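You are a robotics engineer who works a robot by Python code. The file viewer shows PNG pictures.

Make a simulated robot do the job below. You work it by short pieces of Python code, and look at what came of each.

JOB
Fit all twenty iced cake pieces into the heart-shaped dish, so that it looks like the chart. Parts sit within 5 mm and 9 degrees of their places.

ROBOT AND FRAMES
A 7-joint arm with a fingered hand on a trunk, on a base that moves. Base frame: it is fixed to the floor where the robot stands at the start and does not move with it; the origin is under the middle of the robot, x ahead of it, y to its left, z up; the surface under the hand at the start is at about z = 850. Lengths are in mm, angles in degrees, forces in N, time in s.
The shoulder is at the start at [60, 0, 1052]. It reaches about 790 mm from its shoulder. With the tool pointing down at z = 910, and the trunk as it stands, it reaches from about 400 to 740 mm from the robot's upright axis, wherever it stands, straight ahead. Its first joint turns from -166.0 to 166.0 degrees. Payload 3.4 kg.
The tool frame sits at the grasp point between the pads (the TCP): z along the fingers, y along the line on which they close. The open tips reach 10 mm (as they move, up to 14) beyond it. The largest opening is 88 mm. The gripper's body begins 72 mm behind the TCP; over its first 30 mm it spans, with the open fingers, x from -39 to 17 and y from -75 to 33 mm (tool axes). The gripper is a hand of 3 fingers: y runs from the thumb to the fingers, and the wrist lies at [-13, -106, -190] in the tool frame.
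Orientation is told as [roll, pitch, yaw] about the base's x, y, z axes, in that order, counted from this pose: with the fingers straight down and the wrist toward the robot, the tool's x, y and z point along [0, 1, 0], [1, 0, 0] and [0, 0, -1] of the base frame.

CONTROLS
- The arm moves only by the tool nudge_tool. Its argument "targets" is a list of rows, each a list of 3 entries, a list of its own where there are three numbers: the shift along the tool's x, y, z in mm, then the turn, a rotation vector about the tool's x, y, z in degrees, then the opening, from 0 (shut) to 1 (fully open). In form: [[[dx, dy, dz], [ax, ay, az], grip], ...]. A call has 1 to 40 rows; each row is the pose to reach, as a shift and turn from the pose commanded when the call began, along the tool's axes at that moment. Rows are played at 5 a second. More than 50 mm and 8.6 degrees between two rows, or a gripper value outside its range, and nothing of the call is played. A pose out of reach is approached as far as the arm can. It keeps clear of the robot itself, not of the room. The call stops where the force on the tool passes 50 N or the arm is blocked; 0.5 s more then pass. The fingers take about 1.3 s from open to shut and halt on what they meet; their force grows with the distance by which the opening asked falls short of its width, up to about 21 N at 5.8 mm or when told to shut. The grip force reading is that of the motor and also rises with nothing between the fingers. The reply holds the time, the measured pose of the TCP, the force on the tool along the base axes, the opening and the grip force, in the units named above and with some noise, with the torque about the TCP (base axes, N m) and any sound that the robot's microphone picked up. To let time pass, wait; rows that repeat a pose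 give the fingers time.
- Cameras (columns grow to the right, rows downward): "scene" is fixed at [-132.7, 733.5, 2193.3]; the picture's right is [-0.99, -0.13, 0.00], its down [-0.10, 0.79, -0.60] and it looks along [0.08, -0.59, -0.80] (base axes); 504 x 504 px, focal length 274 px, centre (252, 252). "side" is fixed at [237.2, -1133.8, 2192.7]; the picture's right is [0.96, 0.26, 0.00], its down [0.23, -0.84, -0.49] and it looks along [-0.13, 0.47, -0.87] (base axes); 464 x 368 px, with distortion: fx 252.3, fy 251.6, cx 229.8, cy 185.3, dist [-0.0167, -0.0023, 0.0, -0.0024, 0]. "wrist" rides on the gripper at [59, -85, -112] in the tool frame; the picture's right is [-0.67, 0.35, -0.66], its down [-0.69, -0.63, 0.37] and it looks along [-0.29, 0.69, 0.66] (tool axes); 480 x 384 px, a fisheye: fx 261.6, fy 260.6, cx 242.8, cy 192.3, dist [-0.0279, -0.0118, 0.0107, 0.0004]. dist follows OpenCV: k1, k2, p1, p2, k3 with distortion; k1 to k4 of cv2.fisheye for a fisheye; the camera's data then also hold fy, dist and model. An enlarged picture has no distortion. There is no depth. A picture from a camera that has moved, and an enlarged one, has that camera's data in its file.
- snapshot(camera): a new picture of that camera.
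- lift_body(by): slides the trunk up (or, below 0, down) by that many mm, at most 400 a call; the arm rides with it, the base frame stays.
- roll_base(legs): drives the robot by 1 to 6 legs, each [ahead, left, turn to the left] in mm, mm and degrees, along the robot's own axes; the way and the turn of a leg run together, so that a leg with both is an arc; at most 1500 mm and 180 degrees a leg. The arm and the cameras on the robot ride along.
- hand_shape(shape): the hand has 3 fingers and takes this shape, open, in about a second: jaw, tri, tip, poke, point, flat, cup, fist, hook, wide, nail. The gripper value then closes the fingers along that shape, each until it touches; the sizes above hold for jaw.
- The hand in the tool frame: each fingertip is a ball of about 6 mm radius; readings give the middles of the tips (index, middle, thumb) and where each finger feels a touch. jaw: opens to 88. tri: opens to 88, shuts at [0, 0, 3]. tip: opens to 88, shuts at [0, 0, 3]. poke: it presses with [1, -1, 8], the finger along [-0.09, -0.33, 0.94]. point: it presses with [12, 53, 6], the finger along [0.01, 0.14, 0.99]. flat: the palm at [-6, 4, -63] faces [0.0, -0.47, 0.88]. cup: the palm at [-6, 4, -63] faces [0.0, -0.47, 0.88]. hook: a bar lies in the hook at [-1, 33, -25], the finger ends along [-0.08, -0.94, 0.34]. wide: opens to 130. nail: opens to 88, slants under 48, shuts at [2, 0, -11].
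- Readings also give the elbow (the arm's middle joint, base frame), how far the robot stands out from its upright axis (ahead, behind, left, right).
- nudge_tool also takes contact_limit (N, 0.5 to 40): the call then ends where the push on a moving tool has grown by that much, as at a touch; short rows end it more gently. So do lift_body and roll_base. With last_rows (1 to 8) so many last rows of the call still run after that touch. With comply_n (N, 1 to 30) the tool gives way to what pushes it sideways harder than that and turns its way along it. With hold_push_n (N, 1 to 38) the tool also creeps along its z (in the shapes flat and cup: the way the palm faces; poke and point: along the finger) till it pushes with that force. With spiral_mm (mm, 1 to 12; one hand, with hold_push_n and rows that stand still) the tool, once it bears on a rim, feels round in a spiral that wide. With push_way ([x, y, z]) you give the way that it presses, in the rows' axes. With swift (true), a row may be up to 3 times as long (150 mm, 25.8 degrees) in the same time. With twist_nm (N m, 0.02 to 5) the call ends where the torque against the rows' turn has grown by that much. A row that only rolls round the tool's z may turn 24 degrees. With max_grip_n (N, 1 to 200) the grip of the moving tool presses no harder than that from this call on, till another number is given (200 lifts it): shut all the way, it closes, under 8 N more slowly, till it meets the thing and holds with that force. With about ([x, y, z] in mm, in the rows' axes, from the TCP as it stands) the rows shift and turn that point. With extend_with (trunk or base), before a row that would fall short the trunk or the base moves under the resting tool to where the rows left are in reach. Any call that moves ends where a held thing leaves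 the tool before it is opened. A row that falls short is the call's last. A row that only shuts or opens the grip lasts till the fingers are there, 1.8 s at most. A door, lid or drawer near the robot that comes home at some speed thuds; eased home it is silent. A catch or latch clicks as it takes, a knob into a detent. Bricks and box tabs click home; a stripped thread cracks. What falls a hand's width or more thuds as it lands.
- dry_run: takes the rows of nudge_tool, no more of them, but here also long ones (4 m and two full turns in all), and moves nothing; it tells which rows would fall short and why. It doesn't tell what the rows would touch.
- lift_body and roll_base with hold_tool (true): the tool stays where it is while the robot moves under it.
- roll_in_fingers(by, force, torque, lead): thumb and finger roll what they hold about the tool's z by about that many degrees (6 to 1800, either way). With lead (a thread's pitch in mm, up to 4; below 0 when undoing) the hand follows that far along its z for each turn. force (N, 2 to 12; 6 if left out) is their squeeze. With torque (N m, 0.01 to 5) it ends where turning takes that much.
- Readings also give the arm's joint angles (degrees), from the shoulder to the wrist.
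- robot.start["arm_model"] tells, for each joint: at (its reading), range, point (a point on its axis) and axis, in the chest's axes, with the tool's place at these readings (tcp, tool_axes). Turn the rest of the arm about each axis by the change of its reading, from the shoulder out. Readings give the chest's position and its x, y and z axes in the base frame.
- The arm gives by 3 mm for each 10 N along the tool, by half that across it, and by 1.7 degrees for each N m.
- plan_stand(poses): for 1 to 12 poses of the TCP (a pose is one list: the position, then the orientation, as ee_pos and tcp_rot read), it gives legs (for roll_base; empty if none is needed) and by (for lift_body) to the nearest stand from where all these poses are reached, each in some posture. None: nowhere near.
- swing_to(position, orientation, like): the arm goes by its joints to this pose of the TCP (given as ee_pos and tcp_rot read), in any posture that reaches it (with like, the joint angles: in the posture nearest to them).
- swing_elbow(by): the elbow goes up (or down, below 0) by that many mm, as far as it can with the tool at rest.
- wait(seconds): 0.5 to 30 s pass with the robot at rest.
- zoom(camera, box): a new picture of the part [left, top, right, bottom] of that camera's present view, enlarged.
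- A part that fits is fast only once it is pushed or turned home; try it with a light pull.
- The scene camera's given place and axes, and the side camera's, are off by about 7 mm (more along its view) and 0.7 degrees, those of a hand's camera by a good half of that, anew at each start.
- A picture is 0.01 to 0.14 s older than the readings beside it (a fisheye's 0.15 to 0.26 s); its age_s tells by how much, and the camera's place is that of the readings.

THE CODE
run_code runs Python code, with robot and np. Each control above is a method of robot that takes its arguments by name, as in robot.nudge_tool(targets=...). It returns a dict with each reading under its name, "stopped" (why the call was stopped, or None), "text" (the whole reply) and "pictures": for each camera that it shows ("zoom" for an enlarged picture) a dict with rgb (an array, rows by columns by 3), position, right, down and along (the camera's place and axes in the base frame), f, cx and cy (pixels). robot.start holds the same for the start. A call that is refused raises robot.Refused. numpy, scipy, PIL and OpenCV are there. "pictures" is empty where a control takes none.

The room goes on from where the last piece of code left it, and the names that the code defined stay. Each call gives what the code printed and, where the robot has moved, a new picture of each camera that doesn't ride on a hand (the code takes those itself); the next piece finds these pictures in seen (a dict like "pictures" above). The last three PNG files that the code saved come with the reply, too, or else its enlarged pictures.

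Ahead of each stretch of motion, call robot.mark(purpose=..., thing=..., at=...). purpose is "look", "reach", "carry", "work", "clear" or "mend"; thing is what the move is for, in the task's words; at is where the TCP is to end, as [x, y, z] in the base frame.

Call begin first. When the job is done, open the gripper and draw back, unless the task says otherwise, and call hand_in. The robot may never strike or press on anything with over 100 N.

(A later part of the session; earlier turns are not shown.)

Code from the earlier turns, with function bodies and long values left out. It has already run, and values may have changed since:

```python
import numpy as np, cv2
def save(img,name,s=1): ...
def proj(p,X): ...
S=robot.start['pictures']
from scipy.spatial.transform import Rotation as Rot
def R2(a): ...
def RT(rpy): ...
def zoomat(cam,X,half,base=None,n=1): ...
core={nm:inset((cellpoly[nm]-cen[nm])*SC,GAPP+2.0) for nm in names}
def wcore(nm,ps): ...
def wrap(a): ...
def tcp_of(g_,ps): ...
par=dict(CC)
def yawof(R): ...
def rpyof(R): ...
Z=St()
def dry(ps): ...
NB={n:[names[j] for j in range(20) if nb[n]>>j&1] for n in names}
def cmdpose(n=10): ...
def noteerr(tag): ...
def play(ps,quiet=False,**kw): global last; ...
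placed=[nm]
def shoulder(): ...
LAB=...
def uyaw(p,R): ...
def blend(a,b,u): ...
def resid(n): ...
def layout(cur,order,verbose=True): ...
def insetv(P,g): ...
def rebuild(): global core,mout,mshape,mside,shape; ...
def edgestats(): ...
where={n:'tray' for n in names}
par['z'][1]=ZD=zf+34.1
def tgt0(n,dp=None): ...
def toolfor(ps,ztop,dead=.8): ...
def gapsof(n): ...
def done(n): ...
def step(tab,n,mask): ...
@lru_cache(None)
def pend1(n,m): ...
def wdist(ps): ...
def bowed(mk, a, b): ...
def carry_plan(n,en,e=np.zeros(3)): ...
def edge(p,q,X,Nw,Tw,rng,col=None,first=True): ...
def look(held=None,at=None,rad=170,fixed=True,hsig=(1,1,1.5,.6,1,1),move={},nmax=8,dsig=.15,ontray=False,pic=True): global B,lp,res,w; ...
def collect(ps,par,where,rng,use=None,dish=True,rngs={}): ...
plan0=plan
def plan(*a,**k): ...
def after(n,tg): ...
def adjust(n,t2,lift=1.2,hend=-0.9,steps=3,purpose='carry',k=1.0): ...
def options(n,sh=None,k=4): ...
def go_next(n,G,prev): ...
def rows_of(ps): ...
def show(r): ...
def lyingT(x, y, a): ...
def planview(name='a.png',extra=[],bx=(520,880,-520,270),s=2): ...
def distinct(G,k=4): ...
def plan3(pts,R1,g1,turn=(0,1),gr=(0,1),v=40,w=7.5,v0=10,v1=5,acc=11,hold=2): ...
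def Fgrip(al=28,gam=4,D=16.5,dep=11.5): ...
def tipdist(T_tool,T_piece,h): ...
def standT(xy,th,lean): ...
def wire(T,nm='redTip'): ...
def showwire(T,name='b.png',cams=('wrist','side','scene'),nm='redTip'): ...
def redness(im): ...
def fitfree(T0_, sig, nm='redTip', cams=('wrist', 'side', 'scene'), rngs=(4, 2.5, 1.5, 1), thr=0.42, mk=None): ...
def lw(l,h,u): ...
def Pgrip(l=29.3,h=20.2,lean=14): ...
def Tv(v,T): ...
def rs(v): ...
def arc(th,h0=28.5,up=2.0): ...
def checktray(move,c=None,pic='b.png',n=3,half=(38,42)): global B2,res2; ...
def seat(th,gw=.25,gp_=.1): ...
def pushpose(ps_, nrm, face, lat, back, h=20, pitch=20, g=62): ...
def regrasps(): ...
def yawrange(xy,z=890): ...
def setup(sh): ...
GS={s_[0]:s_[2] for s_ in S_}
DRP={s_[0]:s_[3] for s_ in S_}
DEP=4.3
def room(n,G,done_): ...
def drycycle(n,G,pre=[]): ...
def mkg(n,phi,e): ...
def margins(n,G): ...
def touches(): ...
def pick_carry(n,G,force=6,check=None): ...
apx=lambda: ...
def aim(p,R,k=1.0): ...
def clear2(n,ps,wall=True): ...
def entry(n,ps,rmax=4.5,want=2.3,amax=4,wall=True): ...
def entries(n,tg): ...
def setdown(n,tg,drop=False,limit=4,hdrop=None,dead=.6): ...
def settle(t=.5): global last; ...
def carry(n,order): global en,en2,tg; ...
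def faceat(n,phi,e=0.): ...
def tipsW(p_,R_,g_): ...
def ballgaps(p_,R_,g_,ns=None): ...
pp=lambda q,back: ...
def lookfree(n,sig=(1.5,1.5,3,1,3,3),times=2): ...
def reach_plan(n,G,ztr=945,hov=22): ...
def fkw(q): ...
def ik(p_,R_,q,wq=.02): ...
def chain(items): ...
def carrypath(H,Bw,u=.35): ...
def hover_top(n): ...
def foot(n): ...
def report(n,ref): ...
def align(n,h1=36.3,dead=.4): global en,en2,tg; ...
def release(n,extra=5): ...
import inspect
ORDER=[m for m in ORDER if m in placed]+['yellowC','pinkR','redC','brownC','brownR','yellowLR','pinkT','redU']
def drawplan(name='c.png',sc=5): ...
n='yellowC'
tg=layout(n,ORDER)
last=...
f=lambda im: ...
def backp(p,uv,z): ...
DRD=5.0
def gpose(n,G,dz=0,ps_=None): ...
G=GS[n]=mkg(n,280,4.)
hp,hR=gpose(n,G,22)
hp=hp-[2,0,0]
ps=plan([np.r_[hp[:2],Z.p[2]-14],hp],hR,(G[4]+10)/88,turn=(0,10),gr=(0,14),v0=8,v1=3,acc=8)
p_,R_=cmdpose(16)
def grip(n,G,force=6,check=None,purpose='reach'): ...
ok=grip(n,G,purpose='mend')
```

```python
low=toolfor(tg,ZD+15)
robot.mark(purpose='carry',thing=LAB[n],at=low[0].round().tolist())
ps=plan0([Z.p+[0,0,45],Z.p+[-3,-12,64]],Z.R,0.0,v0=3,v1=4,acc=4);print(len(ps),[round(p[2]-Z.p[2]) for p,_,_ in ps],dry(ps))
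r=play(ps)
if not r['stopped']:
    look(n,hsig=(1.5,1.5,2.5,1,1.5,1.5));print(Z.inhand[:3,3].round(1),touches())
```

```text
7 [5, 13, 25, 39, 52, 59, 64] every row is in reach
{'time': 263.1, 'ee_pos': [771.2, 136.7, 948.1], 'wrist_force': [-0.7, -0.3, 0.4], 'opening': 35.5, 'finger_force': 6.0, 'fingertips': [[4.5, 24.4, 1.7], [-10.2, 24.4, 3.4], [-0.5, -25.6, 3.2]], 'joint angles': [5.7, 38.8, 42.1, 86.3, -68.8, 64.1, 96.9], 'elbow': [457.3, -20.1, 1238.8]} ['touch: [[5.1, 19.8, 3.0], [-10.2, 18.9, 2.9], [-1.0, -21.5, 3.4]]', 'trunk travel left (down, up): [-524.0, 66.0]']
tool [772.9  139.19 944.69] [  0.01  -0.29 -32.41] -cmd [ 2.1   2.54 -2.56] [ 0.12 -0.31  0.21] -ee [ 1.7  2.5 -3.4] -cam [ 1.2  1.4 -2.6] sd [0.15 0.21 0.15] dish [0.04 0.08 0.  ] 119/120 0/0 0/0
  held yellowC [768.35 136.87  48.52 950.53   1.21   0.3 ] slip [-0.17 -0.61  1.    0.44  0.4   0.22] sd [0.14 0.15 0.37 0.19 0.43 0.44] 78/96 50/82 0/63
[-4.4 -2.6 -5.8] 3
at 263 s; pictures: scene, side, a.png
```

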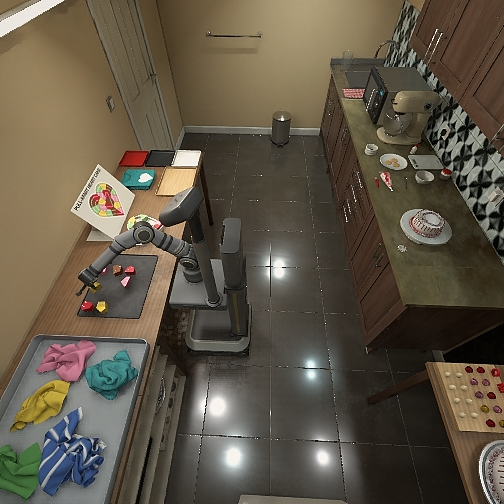

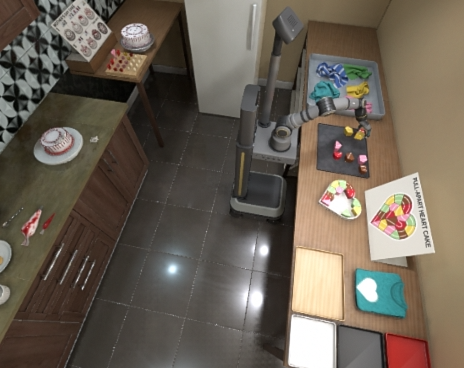

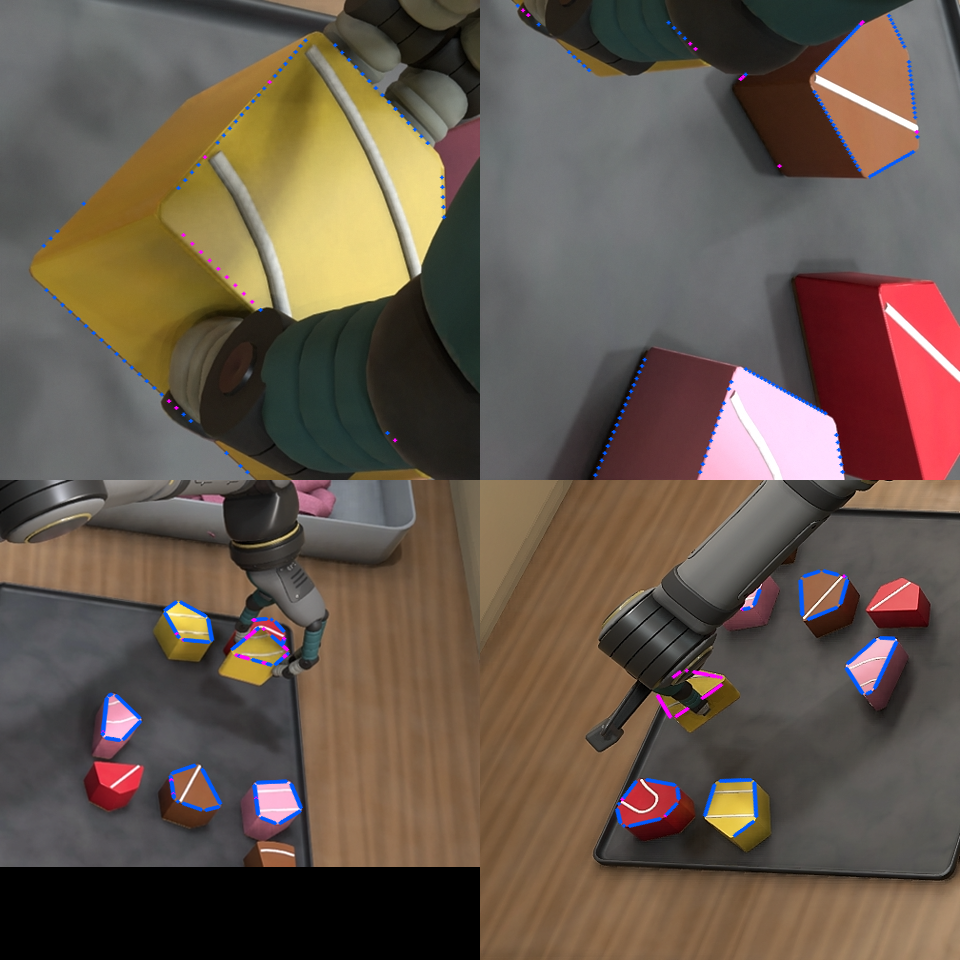

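```python
Zp0,ZR0=Z.p.copy(),Z.R.copy();b0=np.array(last['robot x, y, heading']);c0=(np.array(last['chest position']),np.array(last['chest axes']).T);ee0=np.array(last['ee_pos'])
r=robot.roll_base(legs=[[0,-130,0]]);last=r;print(r['text'])
b1=np.array(r['robot x, y, heading']);Rz=Rot.from_euler('z',b1[2]-b0[2],degrees=True).as_matrix()
pA=Rz@(Zp0-np.r_[b0[:2],0])+np.r_[b1[:2],0];RA=Rz@ZR0
Z.g=(last['opening']+2)/88;pB,RB=cmdpose(16);Z.g=0.0
print(pA,rpyof(RA),pB,rpyof(RB),shoulder())
```

```text
time: 264.8
ee_pos: [781.1, 9.6, 947.9]
tcp_rot: [-0.2, -0.2, -32.6]
wrist_force: [0.2, -0.1, 0.0]
torque: [0.01, 0.01, -0.01]
opening: 34.5
finger_force: 6.0
shape: jaw
fingertips: [[6.0, 24.7, 3.4], [-10.0, 23.9, 4.1], [-0.2, -26.1, 3.0]]
touch: [[6.2, 19.7, 4.4], [-9.8, 20.1, 4.1], [0.1, -21.5, 3.2]]
joint angles: [5.7, 38.8, 42.1, 86.3, -68.8, 64.2, 96.9]
elbow: [470.0, -145.9, 1240.2]
trunk travel left (down, up): [-524.0, 66.0]
robot x, y, heading: [225.2, -172.2, 4.8]
stands out: [612.0, 279.0, 273.0, 278.0]
chest position: [226.7, -170.8, 1050.9]
chest axes: [[0.9968, 0.0799, 0.0], [-0.0799, 0.9968, -0.0007], [-0.0001, 0.0007, 1.0]]
[781.99634394  10.74838743 947.25379142] [ -0.10952455   0.02648197 -32.61865027] [781.720029     9.15533708 946.71311305] [ -0.10547681  -0.16610813 -32.57579401] [ 287.15399 -166.55593]
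at 265 s; pictures: scene, side
```

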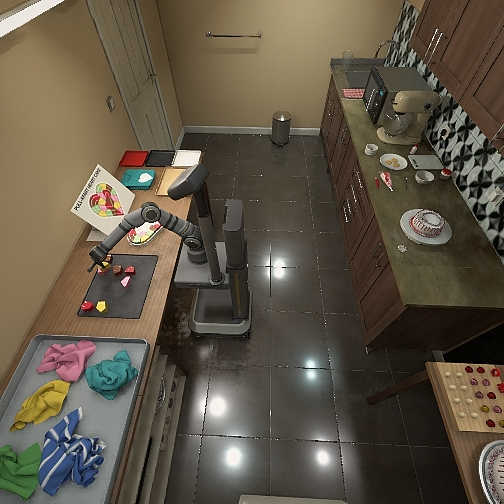

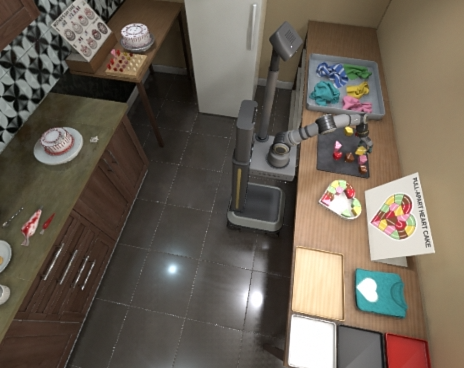

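```python
Z.p,Z.R=(pA+pB)/2,RB
look(n,hsig=(1.5,1.5,2.5,1,1.5,1.5));print(Z.inhand[:3,3].round(1),touches(),noteerr('hover'))
```

```text
tool [783.05   9.9  946.78] [ -0.15  -0.28 -32.45] -cmd [ 1.19 -0.05 -0.2 ] [-0.04 -0.12  0.13] -ee [ 1.9  0.3 -1.1] -cam [ 0.8 -0.1 -0.8] sd [0.13 0.2  0.18] dish [-0.07 -0.08 -0.01] 212/212 10/10 69/69
  held yellowC [778.77   7.44  48.78 952.16   0.86   0.13] slip [ 0.27 -0.17  0.3  -0.47 -0.23 -0.25] sd [0.13 0.14 0.36 0.18 0.39 0.36] 82/88 64/91 55/66
[-4.4 -2.3 -5.4] 3 (array([ 1.18685622, -0.04688744, -0.19958046]), array([-0.09709887, -0.07567929,  0.12596198]))
at 265 s; pictures: a.png
```

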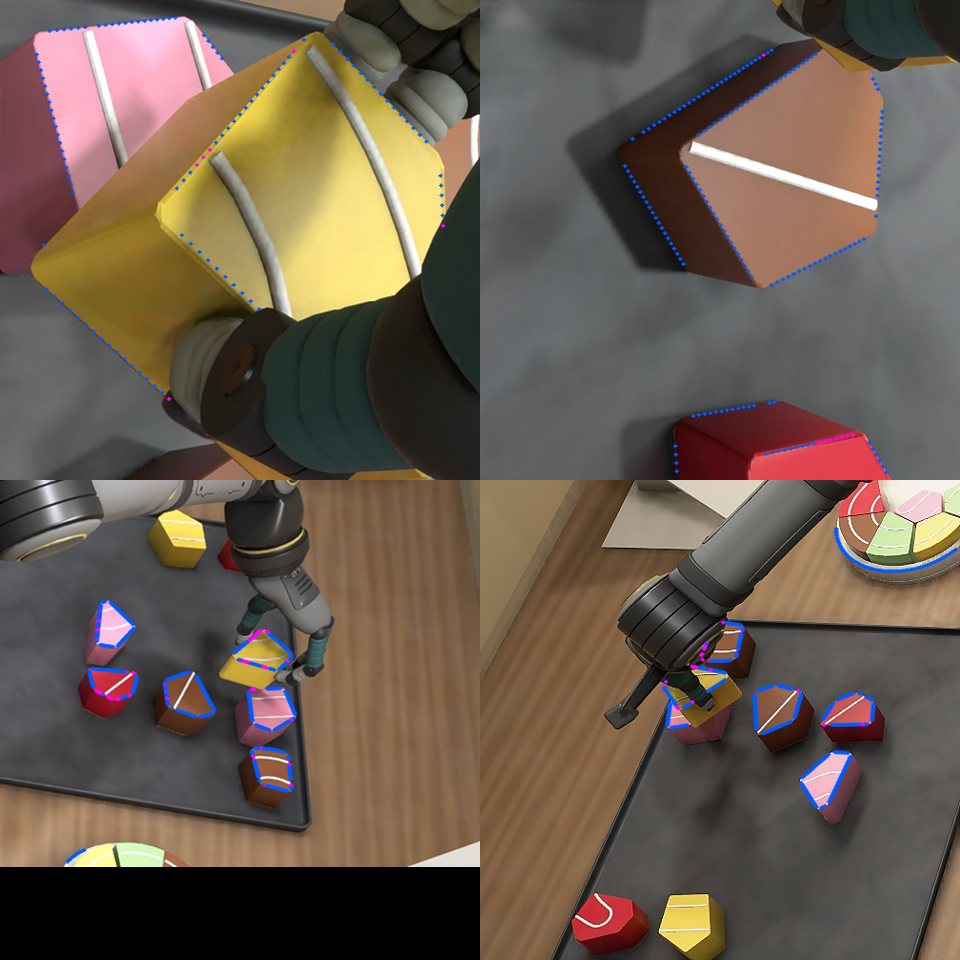

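```python
from scipy.optimize import least_squares as lsq
def tri(us,uc):
    f=lambda X:np.r_[proj(S['side'],X)-us,proj(S['scene'],X)-uc];o=lsq(f,[900,-300,1000.]);return o.x.round(),np.abs(o.fun).max().round(1)
for us,uc in [((417,174),(70,207)),((436,253),(98,165)),((365,190),(112,234)),((372,260),(135,197))]: print(tri(np.array(us),np.array(uc)))
tg=layout(n,ORDER,False);en,en2=entries(n,tg)
hp,hR=toolfor(en,hover_top(n));hR=RT([0,0,yawof(hR)]);hp=hp-np.array([1.3,-.8,.4]);a=Z.p.copy();b=np.r_[hp[:2],hp[2]+30]
ps=bowed(lambda m:plan(m+[b,hp],hR,0.0,dyaw=uyaw(hp,hR)-uyaw(Z.p,Z.R),turn=(0,18),v0=8,v1=3,acc=10),a,b);ps=ps+[ps[-1]]
low=toolfor(tg,ZD+15);print(len(ps),wdist(ps).round(),dry(ps+[(low[0],ps[-1][1],0.0)]))
for p_,R_,g_ in ps[::2]: print(p_.round(),round(yawof(R_)),'cam',(p_+R_@[59,-85,-112]).round(),'wrist',(p_+R_@[-13,-106,-190]).round())
```

```text
(array([ 993., -229., 1122.]), np.float64(3.2))
(array([1039., -633., 1108.]), np.float64(1.8))
(array([ 842., -243.,  900.]), np.float64(4.2))
(array([ 889., -642.,  847.]), np.float64(1.3))
target yellowC [ 713.86 -301.78  -68.6 ] off nominal [ 0.23  0.7  -1.81] {'brownTL': 0.79, 'redT': 0.71, 'greenL': 0.28, 'pinkCL': 1.46} max off 1.2
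  entry [-0.5  -2.45  0.01] clear 2.31 then [-0.5  -2.45  0.01] clear 2.31
21 [461. 456. 455. 455. 458. 462. 467. 472. 478. 484. 491. 497. 504. 511. 518. 523. 521. 520. 520. 520. 520.] every row is in reach
[779.  -2. 947.] -35 cam [ 744.   95. 1059.] wrist [ 685.   49. 1137.]
[769. -47. 949.] -49 cam [ 758.   56. 1061.] wrist [ 690.   25. 1139.]
[760. -88. 951.] -65 cam [ 777.   14. 1063.] wrist [ 703.    3. 1141.]
[ 752. -125.  952.] -80 cam [ 796.  -31. 1064.] wrist [ 722.  -23. 1142.]
[ 744. -161.  954.] -96 cam [ 812.  -82. 1065.] wrist [ 742.  -54. 1143.]
[ 736. -197.  955.] -112 cam [ 823. -140. 1067.] wrist [ 763.  -94. 1145.]
[ 728. -236.  957.] -127 cam [ 826. -204. 1069.] wrist [ 782. -144. 1147.]
[ 718. -283.  958.] -143 cam [ 821. -279. 1070.] wrist [ 794. -208. 1148.]
[ 712. -308.  936.] -150 cam [ 815. -316. 1048.] wrist [ 797. -244. 1126.]
[ 712. -308.  929.] -150 cam [ 815. -316. 1041.] wrist [ 797. -244. 1119.]
[ 712. -308.  929.] -150 cam [ 815. -316. 1041.] wrist [ 797. -244. 1119.]
at 265 s; pictures: scene, side
```

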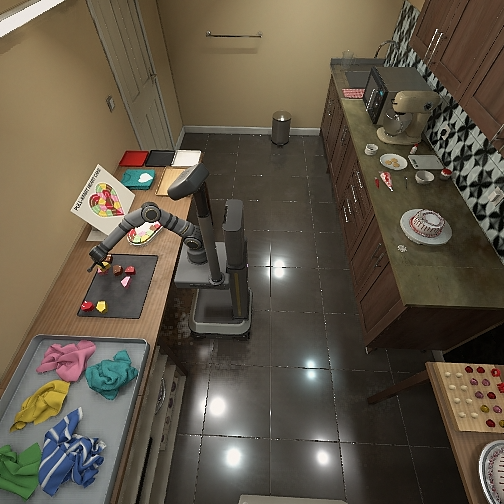

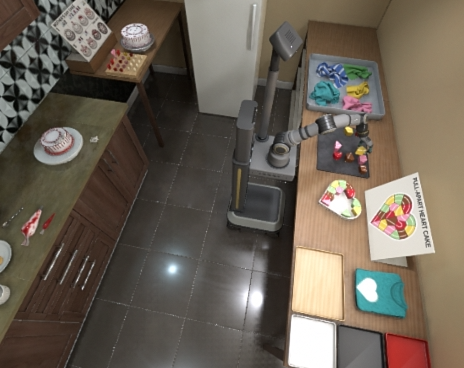

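```python
robot.mark(purpose='carry',thing=LAB[n],at=low[0].round().tolist())
r=play(ps)
if not r['stopped']:
    look(n,hsig=(1.5,1.5,2.5,1,1.5,1.5),move={o:(.3,.3,.7) for o in NB[n] if o in placed});noteerr('hover')
    print('  off entry',(par[n][:2]-en[:2]).round(2),wrap(par[n][2]-en[2]).round(2),'height',round(par[n][3]-ZD,1),'depth',Z.inhand[2,3].round(1));report(n,en)
```

```text
{'time': 269.0, 'ee_pos': [711.8, -311.9, 929.9], 'wrist_force': [0.0, -0.4, -0.5], 'opening': 36.1, 'finger_force': 6.2, 'fingertips': [[5.2, 24.1, 3.4], [-9.0, 23.8, 4.0], [0.2, -25.1, 1.8]], 'joint angles': [24.5, 48.8, 19.4, 64.0, -34.4, 101.5, 150.2], 'elbow': [492.4, -229.0, 1194.6]} ['mean force: [0.12, -0.09, -0.47]', 'touch: [[4.8, 20.6, 3.0], [-9.1, 19.9, 2.3], [0.0, -21.3, 2.0]]', 'trunk travel left (down, up): [-524.0, 66.0]']
tool [ 713.03 -311.01  930.36] [   0.36    0.14 -149.78] -cmd [ 0.84 -2.75  0.87] [0.36 0.14 0.02] -ee [1.2 0.9 0.5] -cam [-0.3 -1.8  2.1] sd [0.16 0.14 0.07] dish [-0.12 -0.08 -0.01] 282/284 186/190 211/211
  held yellowC [ 713.3  -306.79  -69.09  935.83    1.3    -0.75] slip [ 0.56 -0.73 -0.54  0.11  1.81  0.69] sd [0.13 0.12 0.39 0.15 0.44 0.47] 66/74 32/58 48/91
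   brownTL [ 733.24 -241.6   -67.74] chg [-0.03 -0.31 -0.26] sd [0.09 0.1  0.21] 144/145 21/22 72/83
   redT [ 747.8  -282.03  -68.1 ] chg [-0.04  0.35 -0.16] sd [0.08 0.09 0.2 ] 172/174 20/23 44/62
   greenL [ 696.09 -235.76  -67.76] chg [-0.03 -0.09 -0.1 ] sd [0.08 0.1  0.23] 132/134 78/83 102/102
   pinkCL [ 680.43 -281.31  -68.08] chg [0.   0.02 0.01] sd [0.16 0.14 0.57] 0/0 48/53 50/78
  off entry [-0.06 -2.56] -0.5 height 45.0 depth -5.5
  foot off [ 0.38 -1.81] -0.5 height 45.0 tilt [ 1.3 -0.8] foot gaps {'brownTL': 4.52, 'redT': 2.81, 'greenL': 4.15, 'pinkCL': 3.52, 'wall': 49.97}
at 269 s; pictures: scene, side, a.png
```

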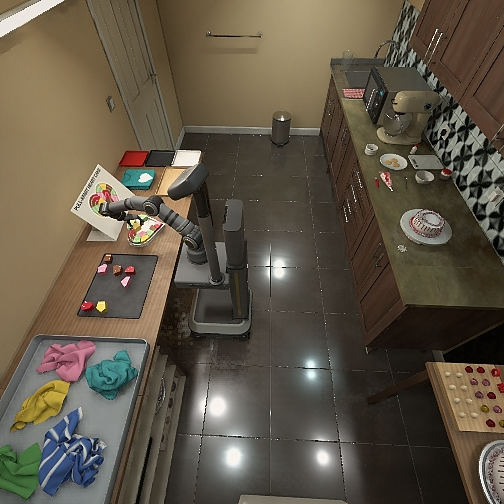

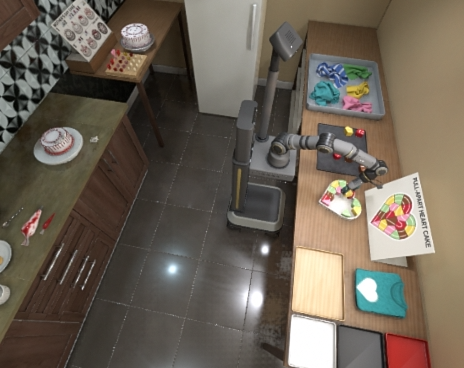

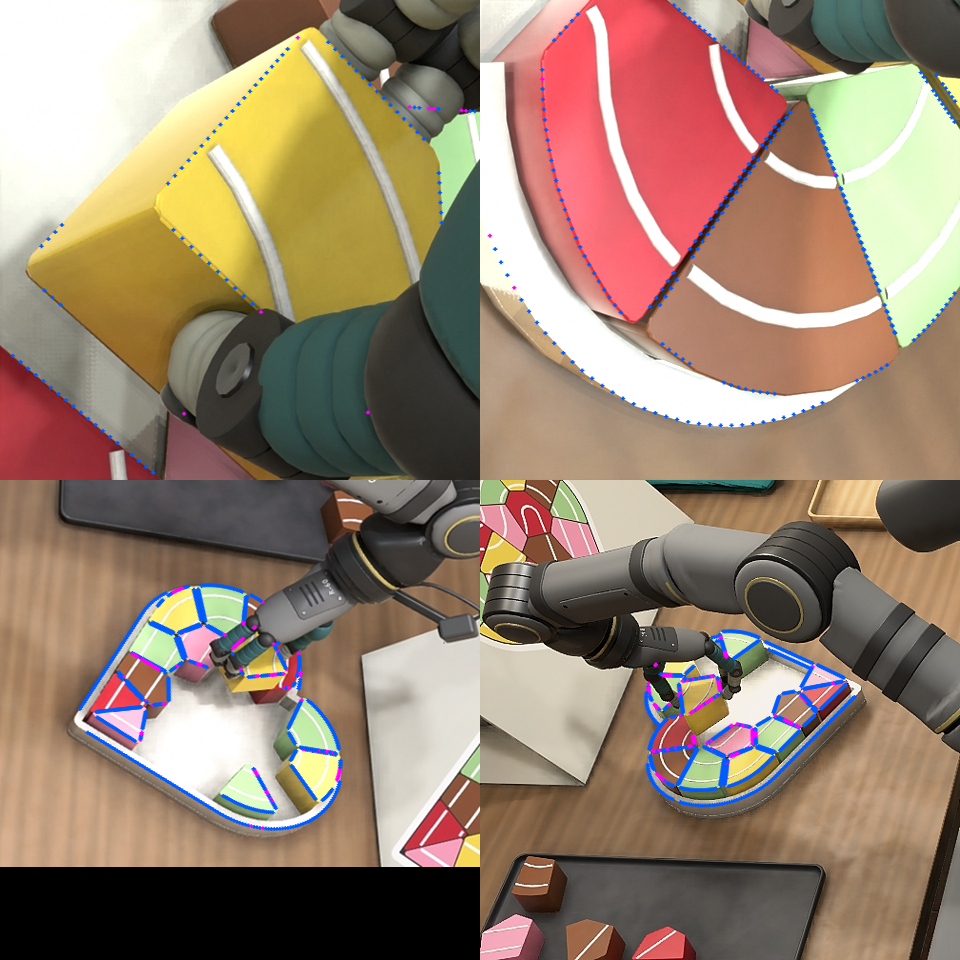

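```python
def setdown(n,tg,drop=False,limit=4,hdrop=None,dead=.6):
    if hdrop is None: hdrop=-Z.inhand[2,3]+10.3
    h0=par[n][3]-ZD;now=par[n][:3].copy();now[2]=tg[2]+wrap(now[2]-tg[2]);hend=hdrop if drop else -0.7
    high=hover_top(n)>ZD+30;top=35.5 if high else 18.;seq=[];hm=max(18.5,hend+6)
    if h0>top+1: seq=[(now+.8*(en-now),h0-.2*(h0-top)),(en,h0-.55*(h0-top)),(en,top-1)];h=top-1
    else: h=h0
    slide=np.linalg.norm((en2-tg)[:2])>.8
    if h>hm+4:
        two=np.linalg.norm(en-en2)>.3
        seq+=[(en,min(h-2,30.5)),(en+.5*(en2-en),26),(en2,max(22,hm+1.5)),(en2,hm)] if two else [(en,h+(hm-h)*u) for u in (.3,.65,1)];h=hm
    if drop:
        seq+=[(en2+.25*(tg-en2),min(h,hend+3)),(en2+.7*(tg-en2),hend+1)]
    else:
        hs=hend+(6 if slide else 1.5);k=max(1,int(np.ceil((h-hs)/5)));seq+=[(en2 if slide else en2+(tg-en2)*(i+1)/k,h+(hs-h)*(i+1)/k) for i in range(k)]
        if slide: seq+=[(en2+.6*(tg-en2),hend+4.2),(tg,hend+3),(tg,hend+1.4)]
    seq+=[(tg,hend)]*3
    ps=[aim(*toolfor(a,ZD+b,dead))+(0.0,) for a,b in seq]
    d=dry(ps)
    if 'every' not in d: print(d);return None
    robot.mark(purpose='carry',thing=LAB[n],at=ps[-1][0].round().tolist())
    r=play(ps,contact_limit=limit)
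    after(n,tg);return r
tg=layout(n,ORDER,False);en,en2=entries(n,tg)
r=setdown(n,tg,drop=True);report(n,tg)
```

```text
target yellowC [ 713.87 -301.86  -68.5 ] off nominal [ 0.35  0.72 -1.7 ] {'brownTL': 0.61, 'redT': 0.98, 'greenL': 0.27, 'pinkCL': 1.54} max off 1.2
  entry [-0.25 -2.35  0.  ] clear 2.31 then [-0.25 -2.35  0.  ] clear 2.31
{'time': 271.4, 'ee_pos': [712.7, -305.2, 900.3], 'wrist_force': [-0.1, 0.3, -0.9], 'opening': 35.6, 'finger_force': 5.9, 'fingertips': [[5.2, 24.1, 3.4], [-9.0, 23.8, 4.0], [0.2, -25.1, 1.8]], 'joint angles': [23.3, 51.5, 18.5, 65.1, -34.7, 98.5, 152.0], 'elbow': [500.3, -226.4, 1187.8]} ['mean force: [-0.1, 0.47, -0.76]', 'touch: [[4.3, 19.9, 3.4], [-9.1, 20.3, 2.5], [-0.3, -22.0, 2.2]]', 'trunk travel left (down, up): [-524.0, 66.0]']
tool [ 714.36 -306.18  900.68] [   0.6    -0.59 -149.25] -cmd [ 1.71 -2.07  0.27] [ 0.    0.13 -0.06] -ee [ 1.7 -1.   0.4] -cam [ 1.7 -0.7  0.5] sd [0.14 0.13 0.07] dish [-0.02  0.04  0.  ] 211/213 186/189 210/223
  held yellowC [ 714.61 -302.08  -68.67  906.16    0.92   -0.45] slip [-0.04 -0.17 -0.11  0.06  0.18 -0.21] sd [0.13 0.11 0.4  0.15 0.55 0.41] 54/55 37/59 66/90
   brownTL [ 733.21 -241.62  -67.59] chg [-0.02 -0.01  0.15] sd [0.09 0.1  0.2 ] 147/148 23/24 74/84
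   redT [ 747.59 -282.13  -68.34] chg [-0.21 -0.1  -0.24] sd [0.11 0.11 0.31] 111/112 17/21 39/49
   greenL [ 696.11 -235.71  -67.69] chg [0.03 0.05 0.07] sd [0.09 0.1  0.25] 121/125 85/90 102/102
   pinkCL [ 680.41 -281.31  -68.1 ] chg [-0.03  0.   -0.02] sd [0.17 0.15 0.68] 0/0 47/49 51/78
  off target [ 0.74 -0.22] -0.18 height 15.29 gaps {'brownTL': 0.47, 'redT': 0.22, 'greenL': 0.85, 'pinkCL': 2.26}
  foot off [1.   0.31] -0.18 height 15.3 tilt [ 0.9 -0.4] foot gaps {'brownTL': -0.1, 'redT': -0.26, 'greenL': 0.48, 'pinkCL': 2.21, 'wall': 47.68}
at 271 s; pictures: scene, side, a.png
```

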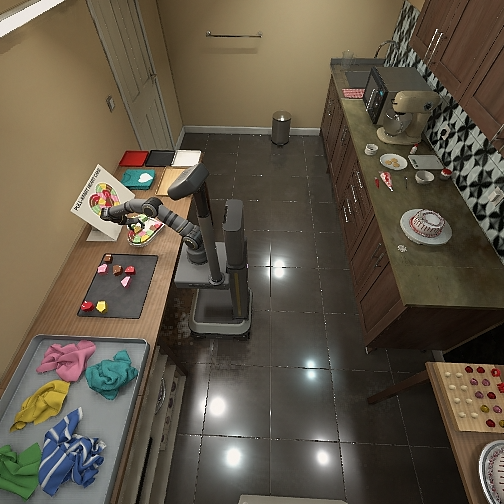

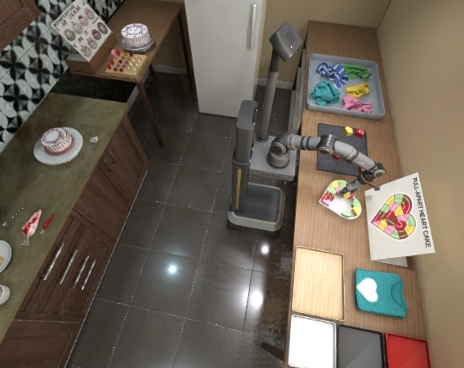

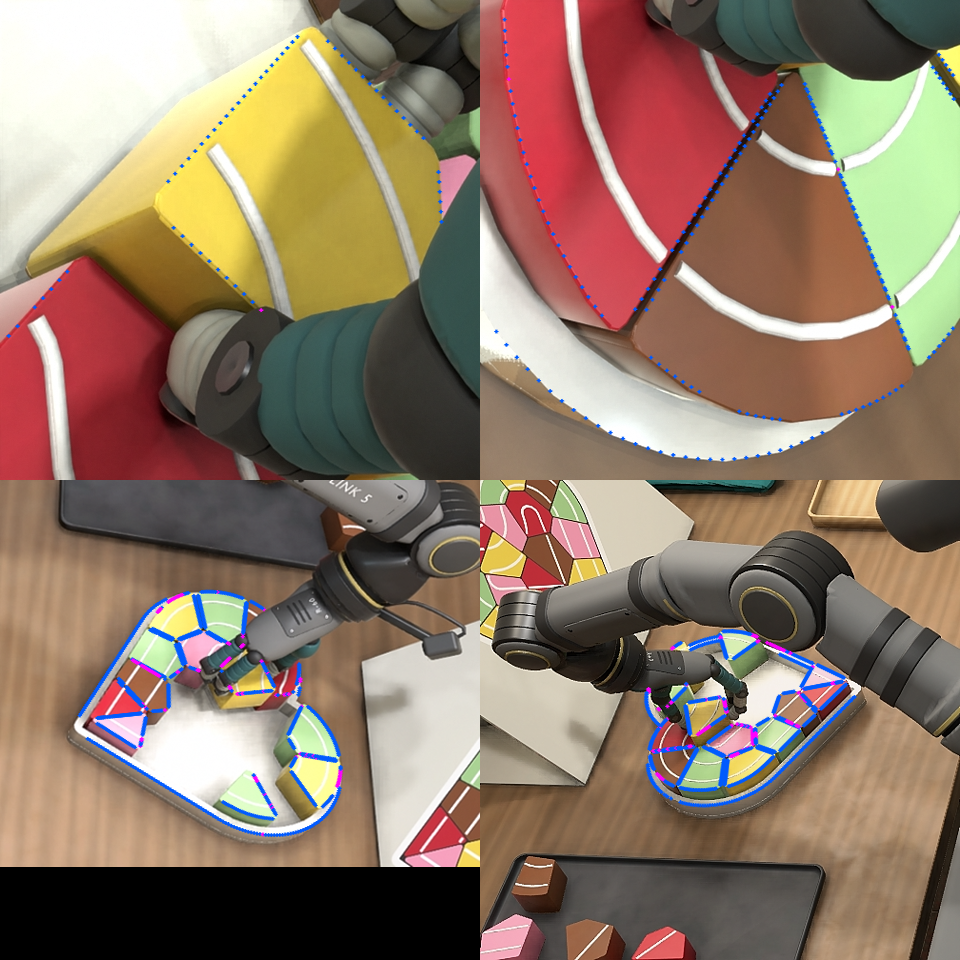

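```python
release(n)
```

```text
{'time': 272.4, 'ee_pos': [712.6, -305.3, 900.5], 'wrist_force': [-0.3, -0.3, 0.4], 'opening': 42.6, 'finger_force': 0.1, 'fingertips': [[4.9, 28.4, 3.5], [-9.0, 27.9, 3.2], [-0.1, -29.9, 1.8]], 'joint angles': [23.3, 51.5, 18.5, 65.1, -34.7, 98.5, 152.0], 'elbow': [500.3, -226.4, 1187.8]} ['mean force: [0.13, 0.19, -0.19]', 'trunk travel left (down, up): [-524.0, 66.0]']
tool [ 714.23 -306.21  900.37] [   0.58   -0.57 -149.25] -cmd [ 1.57 -2.1  -0.03] [-0.02  0.15 -0.05] -ee [ 1.6 -0.9 -0.1] -cam [ 1.6 -0.7 -0.1] sd [0.14 0.13 0.07] dish [-0.01  0.01  0.01] 184/186 186/189 206/220
   brownTL [ 733.25 -241.7   -67.63] chg [ 0.03 -0.08 -0.04] sd [0.1  0.1  0.22] 148/148 22/23 75/85
   redT [ 747.59 -282.11  -68.23] chg [0.   0.02 0.11] sd [0.09 0.09 0.22] 179/179 30/39 48/68
   greenL [ 696.09 -235.66  -67.63] chg [-0.03  0.04  0.05] sd [0.09 0.11 0.25] 90/93 87/89 102/102
   yellowC [ 712.81 -298.79  -68.35  891.26   -0.22   -0.6 ] chg [-2.06  2.76  0.32  0.39 -0.22 -0.6 ] sd [0.19 0.29 0.58 0.17 0.49 0.41] 28/31 17/27 49/80
   pinkCL [ 680.46 -280.99  -68.3 ] chg [ 0.05  0.32 -0.2 ] sd [0.15 0.1  0.53] 31/37 29/49 72/82
  landed off target [-1.06  3.07] 0.15 height 0.39 tilt [-0.2 -0.6] {'brownTL': -1.64, 'redT': 0.36, 'greenL': -2.9, 'pinkCL': -0.75}
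at 272 s; pictures: scene, side, a.png
```

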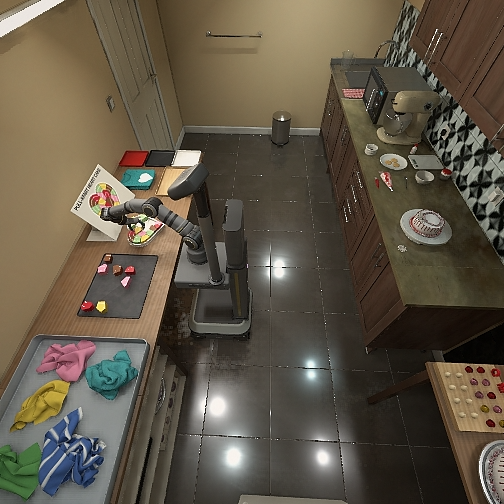

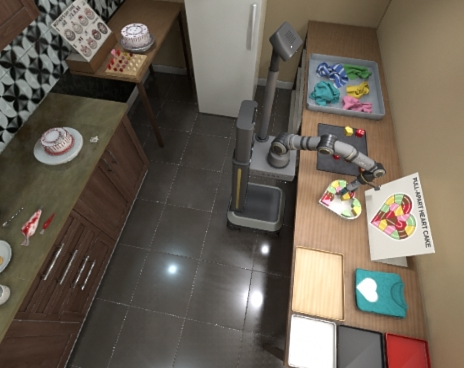

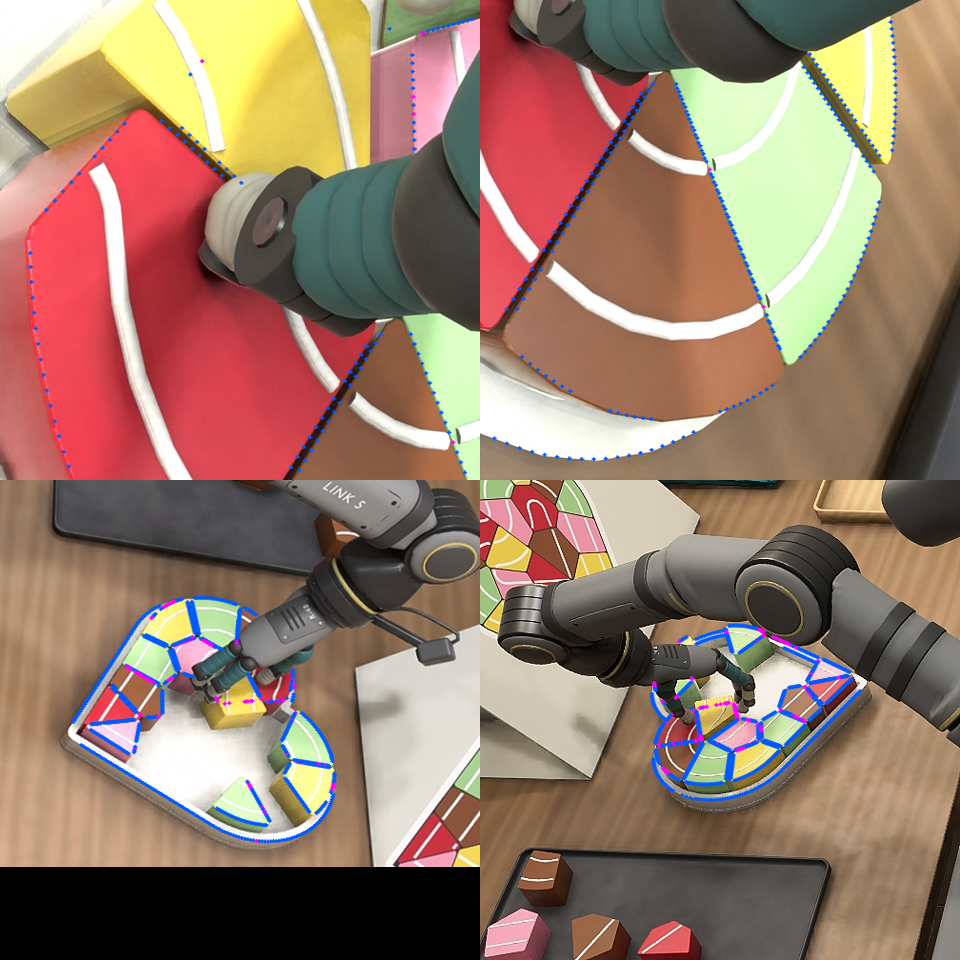

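```python
c=np.r_[712,-305,890]
a=zoomat('side',c,16,n=4);b=zoomat('scene',c,18,n=4);w=robot.snapshot(camera='wrist')['pictures']['wrist']
f=lambda im:cv2.resize(im,(760,int(760*im.shape[0]/im.shape[1])),interpolation=cv2.INTER_CUBIC)
def outl(p,q,z=ZD):
    im=f(p['rgb']).copy();s=760/p['rgb'].shape[1];P=wcore(n,q);uv=proj(p,np.c_[P,np.full(len(P),z)])*s
    cv2.polylines(im,[np.int32(uv*16)],True,(0,0,255),1,cv2.LINE_AA,4);return np.pad(im,((0,760-im.shape[0]),(0,0),(0,0)))
save(np.hstack([outl(a,tg),outl(b,tg)]),'a.png')
save(cv2.resize(w['rgb'],None,fx=2.6,fy=2.6,interpolation=cv2.INTER_CUBIC),'b.png')
```

```text
at 272 s; pictures: a.png, b.png
```

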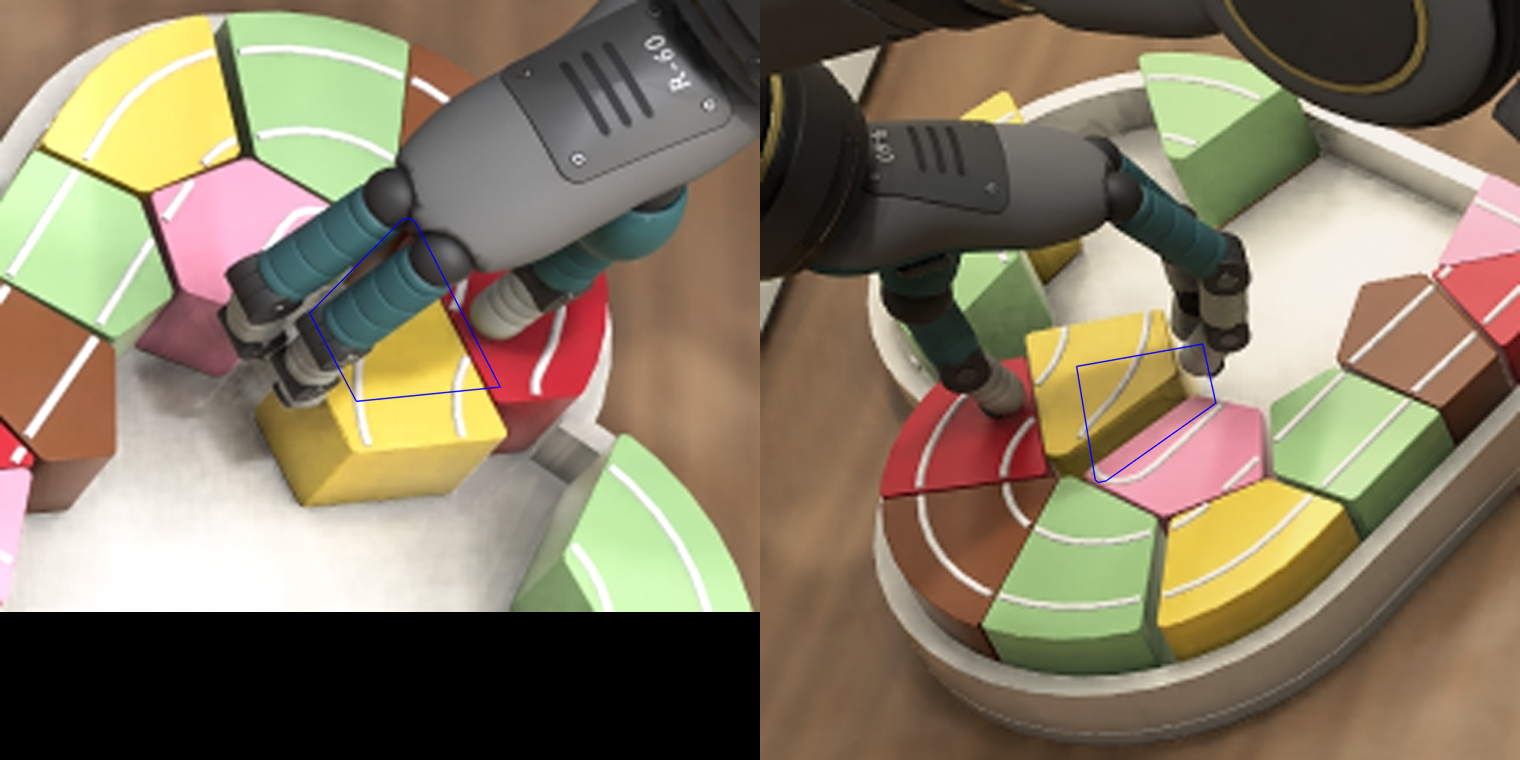

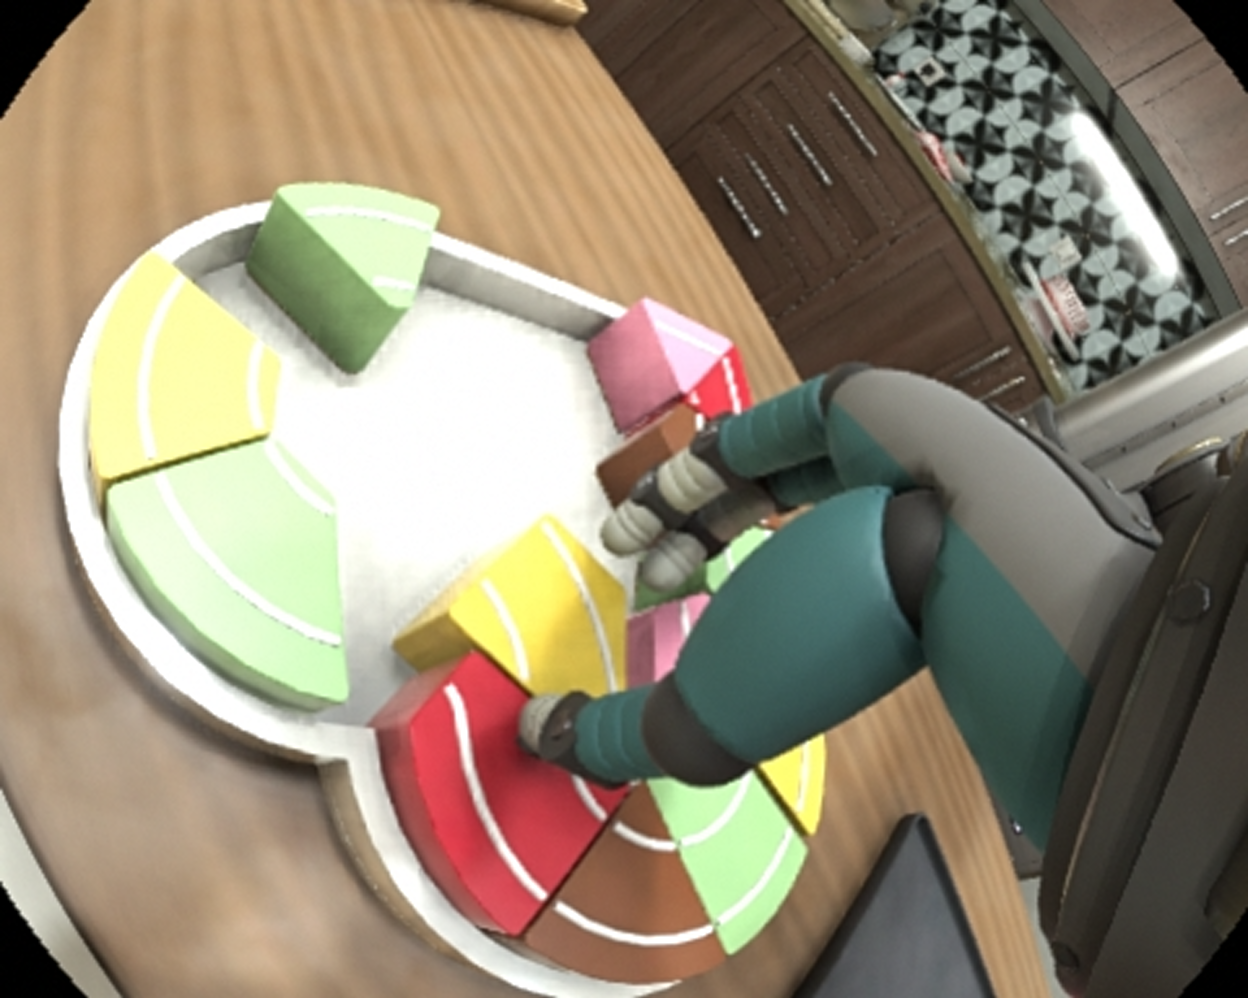

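```python
par[n]=np.r_[tg[:2]+[2.5,-6],tg[2],ZD,0,0];where[n]='free'
for k in range(2):
    par[n][3:]=[ZD,0,0]
    look(move={n:(2,2,4,.3,.4,.4),**{o:(.3,.3,.6) for o in NB[n] if o in placed}},at=np.r_[715,-305,890])
print('  landed off target',(par[n][:2]-tg[:2]).round(2),wrap(par[n][2]-tg[2]).round(2),'height',round(par[n][3]-ZD,2),'tilt',par[n][4:].round(1),gapsof(n))
```

```text
tool [ 714.27 -306.21  900.39] [   0.59   -0.57 -149.25] -cmd [ 1.61 -2.1  -0.01] [-0.01  0.16 -0.05] -ee [ 1.7 -0.9 -0.1] -cam [ 1.6 -0.7 -0.1] sd [0.14 0.13 0.07] dish [ 0.03  0.01 -0.  ] 206/206 186/189 207/221
   brownTL [ 733.26 -241.68  -67.61] chg [0.01 0.02 0.01] sd [0.09 0.1  0.22] 131/131 22/24 75/84
   redT [ 747.56 -282.12  -68.32] chg [-0.03 -0.01 -0.09] sd [0.1  0.09 0.24] 145/146 33/39 47/68
   greenL [ 696.11 -235.66  -67.62] chg [0.02 0.   0.01] sd [0.09 0.1  0.24] 93/96 85/89 102/102
   yellowC [ 718.46 -309.24  -68.82  891.17    0.26   -0.07] chg [ 2.09 -1.38 -0.32  0.3   0.26 -0.07] sd [0.11 0.12 0.36 0.11 0.28 0.29] 86/86 44/57 63/91
   pinkCL [ 680.51 -281.05  -68.38] chg [ 0.05 -0.06 -0.08] sd [0.14 0.12 0.47] 23/25 41/49 73/83
tool [ 714.28 -306.21  900.39] [   0.58   -0.57 -149.25] -cmd [ 1.62 -2.1  -0.01] [-0.02  0.16 -0.05] -ee [ 1.7 -0.9 -0.1] -cam [ 1.6 -0.7 -0.1] sd [0.14 0.13 0.07] dish [ 0.01  0.01 -0.  ] 206/206 186/189 208/222
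   brownTL [ 733.26 -241.68  -67.61] chg [0. 0. 0.] sd [0.1  0.1  0.22] 131/131 22/24 75/84
   redT [ 747.56 -282.13  -68.34] chg [ 0.   -0.   -0.02] sd [0.1  0.09 0.24] 146/147 34/40 47/68
   greenL [ 696.11 -235.66  -67.62] chg [ 0.01  0.   -0.  ] sd [0.09 0.1  0.24] 93/96 85/89 102/102
   yellowC [ 718.48 -309.25  -68.83  891.18    0.27   -0.07] chg [ 0.02 -0.01 -0.02  0.31  0.27 -0.07] sd [0.11 0.12 0.36 0.11 0.28 0.29] 86/86 44/57 63/91
   pinkCL [ 680.53 -281.04  -68.43] chg [ 0.02  0.01 -0.05] sd [0.14 0.12 0.47] 24/26 41/49 72/82
  landed off target [ 4.61 -7.39] -0.34 height 0.31 tilt [ 0.3 -0.1] {'brownTL': 7.72, 'redT': 0.09, 'greenL': 9.07, 'pinkCL': 9.46}
at 272 s; pictures: a.png
```

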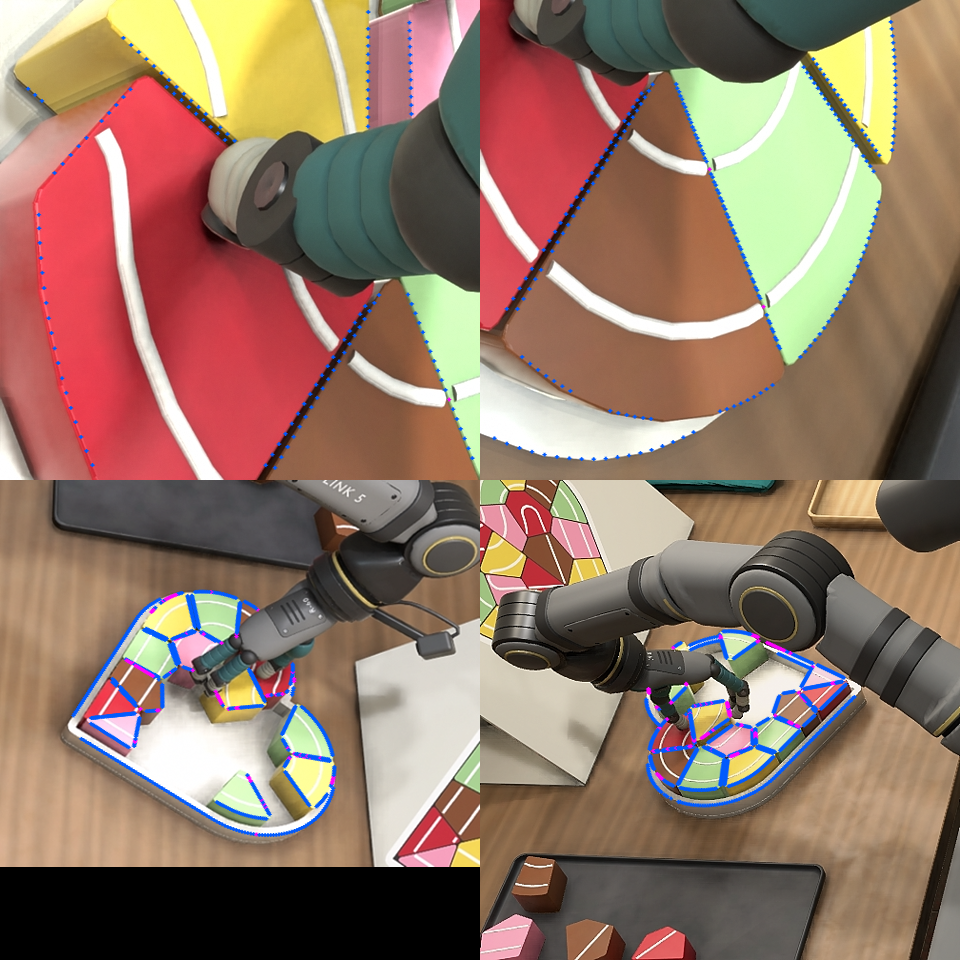

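```python
done(n);prev=None
nrm,face=faceat(n,0.,0);print('face',nrm,face,'world',par[n][2]+nrm)
P=core[n];d_=R2(nrm)@[1,0];x_=np.r_[-d_[1],d_[0]];on=P[P@d_>face-2.3];print('face extent',(on@x_).min().round(1),(on@x_).max().round(1))
mv=tg[:2]-par[n][:2];print('push dir',np.degrees(np.arctan2(mv[1],mv[0])),np.linalg.norm(mv))
lat=2.;p0,R0,g0=pushpose(par[n],nrm,face,lat,4,h=20,pitch=20,g=62);p1,R1,_=pushpose(tg,nrm,face,lat,0,h=20,pitch=20,g=62)
print(p0.round(1),p1.round(1),rpyof(R0).round(1),tipsW(p0,R0,g0).round(1),ballgaps(p0,R0,g0).round(1))
e=np.array([1.5,-1.5,.3])
ps=plan([Z.p+[0,0,16],p0-e+[1,-3,30],p0-e],R0,g0,turn=(8,14),gr=(8,14),v0=6,v1=3,acc=8);print(len(ps),dry(ps))
print(np.array([ballgaps(p_+e,R_,g_) for p_,R_,g_ in ps]).round(1).T)
```

```text
face 0.02537496208302352 21.685719715051924 world -68.80671080368991
face extent -18.2 18.6
push dir 121.95785425060676 8.71131704629598
[ 721.3 -305.8  892.4] [ 715.2 -294.7  892.4] [  0.   20.  -68.8] [[ 738.4 -335.5  876.9]
 [ 725.2 -340.6  876.9]
 [ 708.4 -272.5  902.6]] [4.  4.  5.8]
15 every row is in reach
[[11.2 13.8 15.3 16.  16.3 16.1 13.9 11.6  9.4  7.4  5.8  4.7  4.   4.   4. ]
 [11.6 15.1 17.5 18.8 19.1 18.  14.3 10.6  7.7  5.8  5.2  4.7  4.   4.   4. ]
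 [ 9.3 13.  16.3 19.3 22.1 24.2 24.  23.5 22.9 22.3 20.7 12.   5.8  5.8  5.8]]
at 272 s; pictures: scene, side
```

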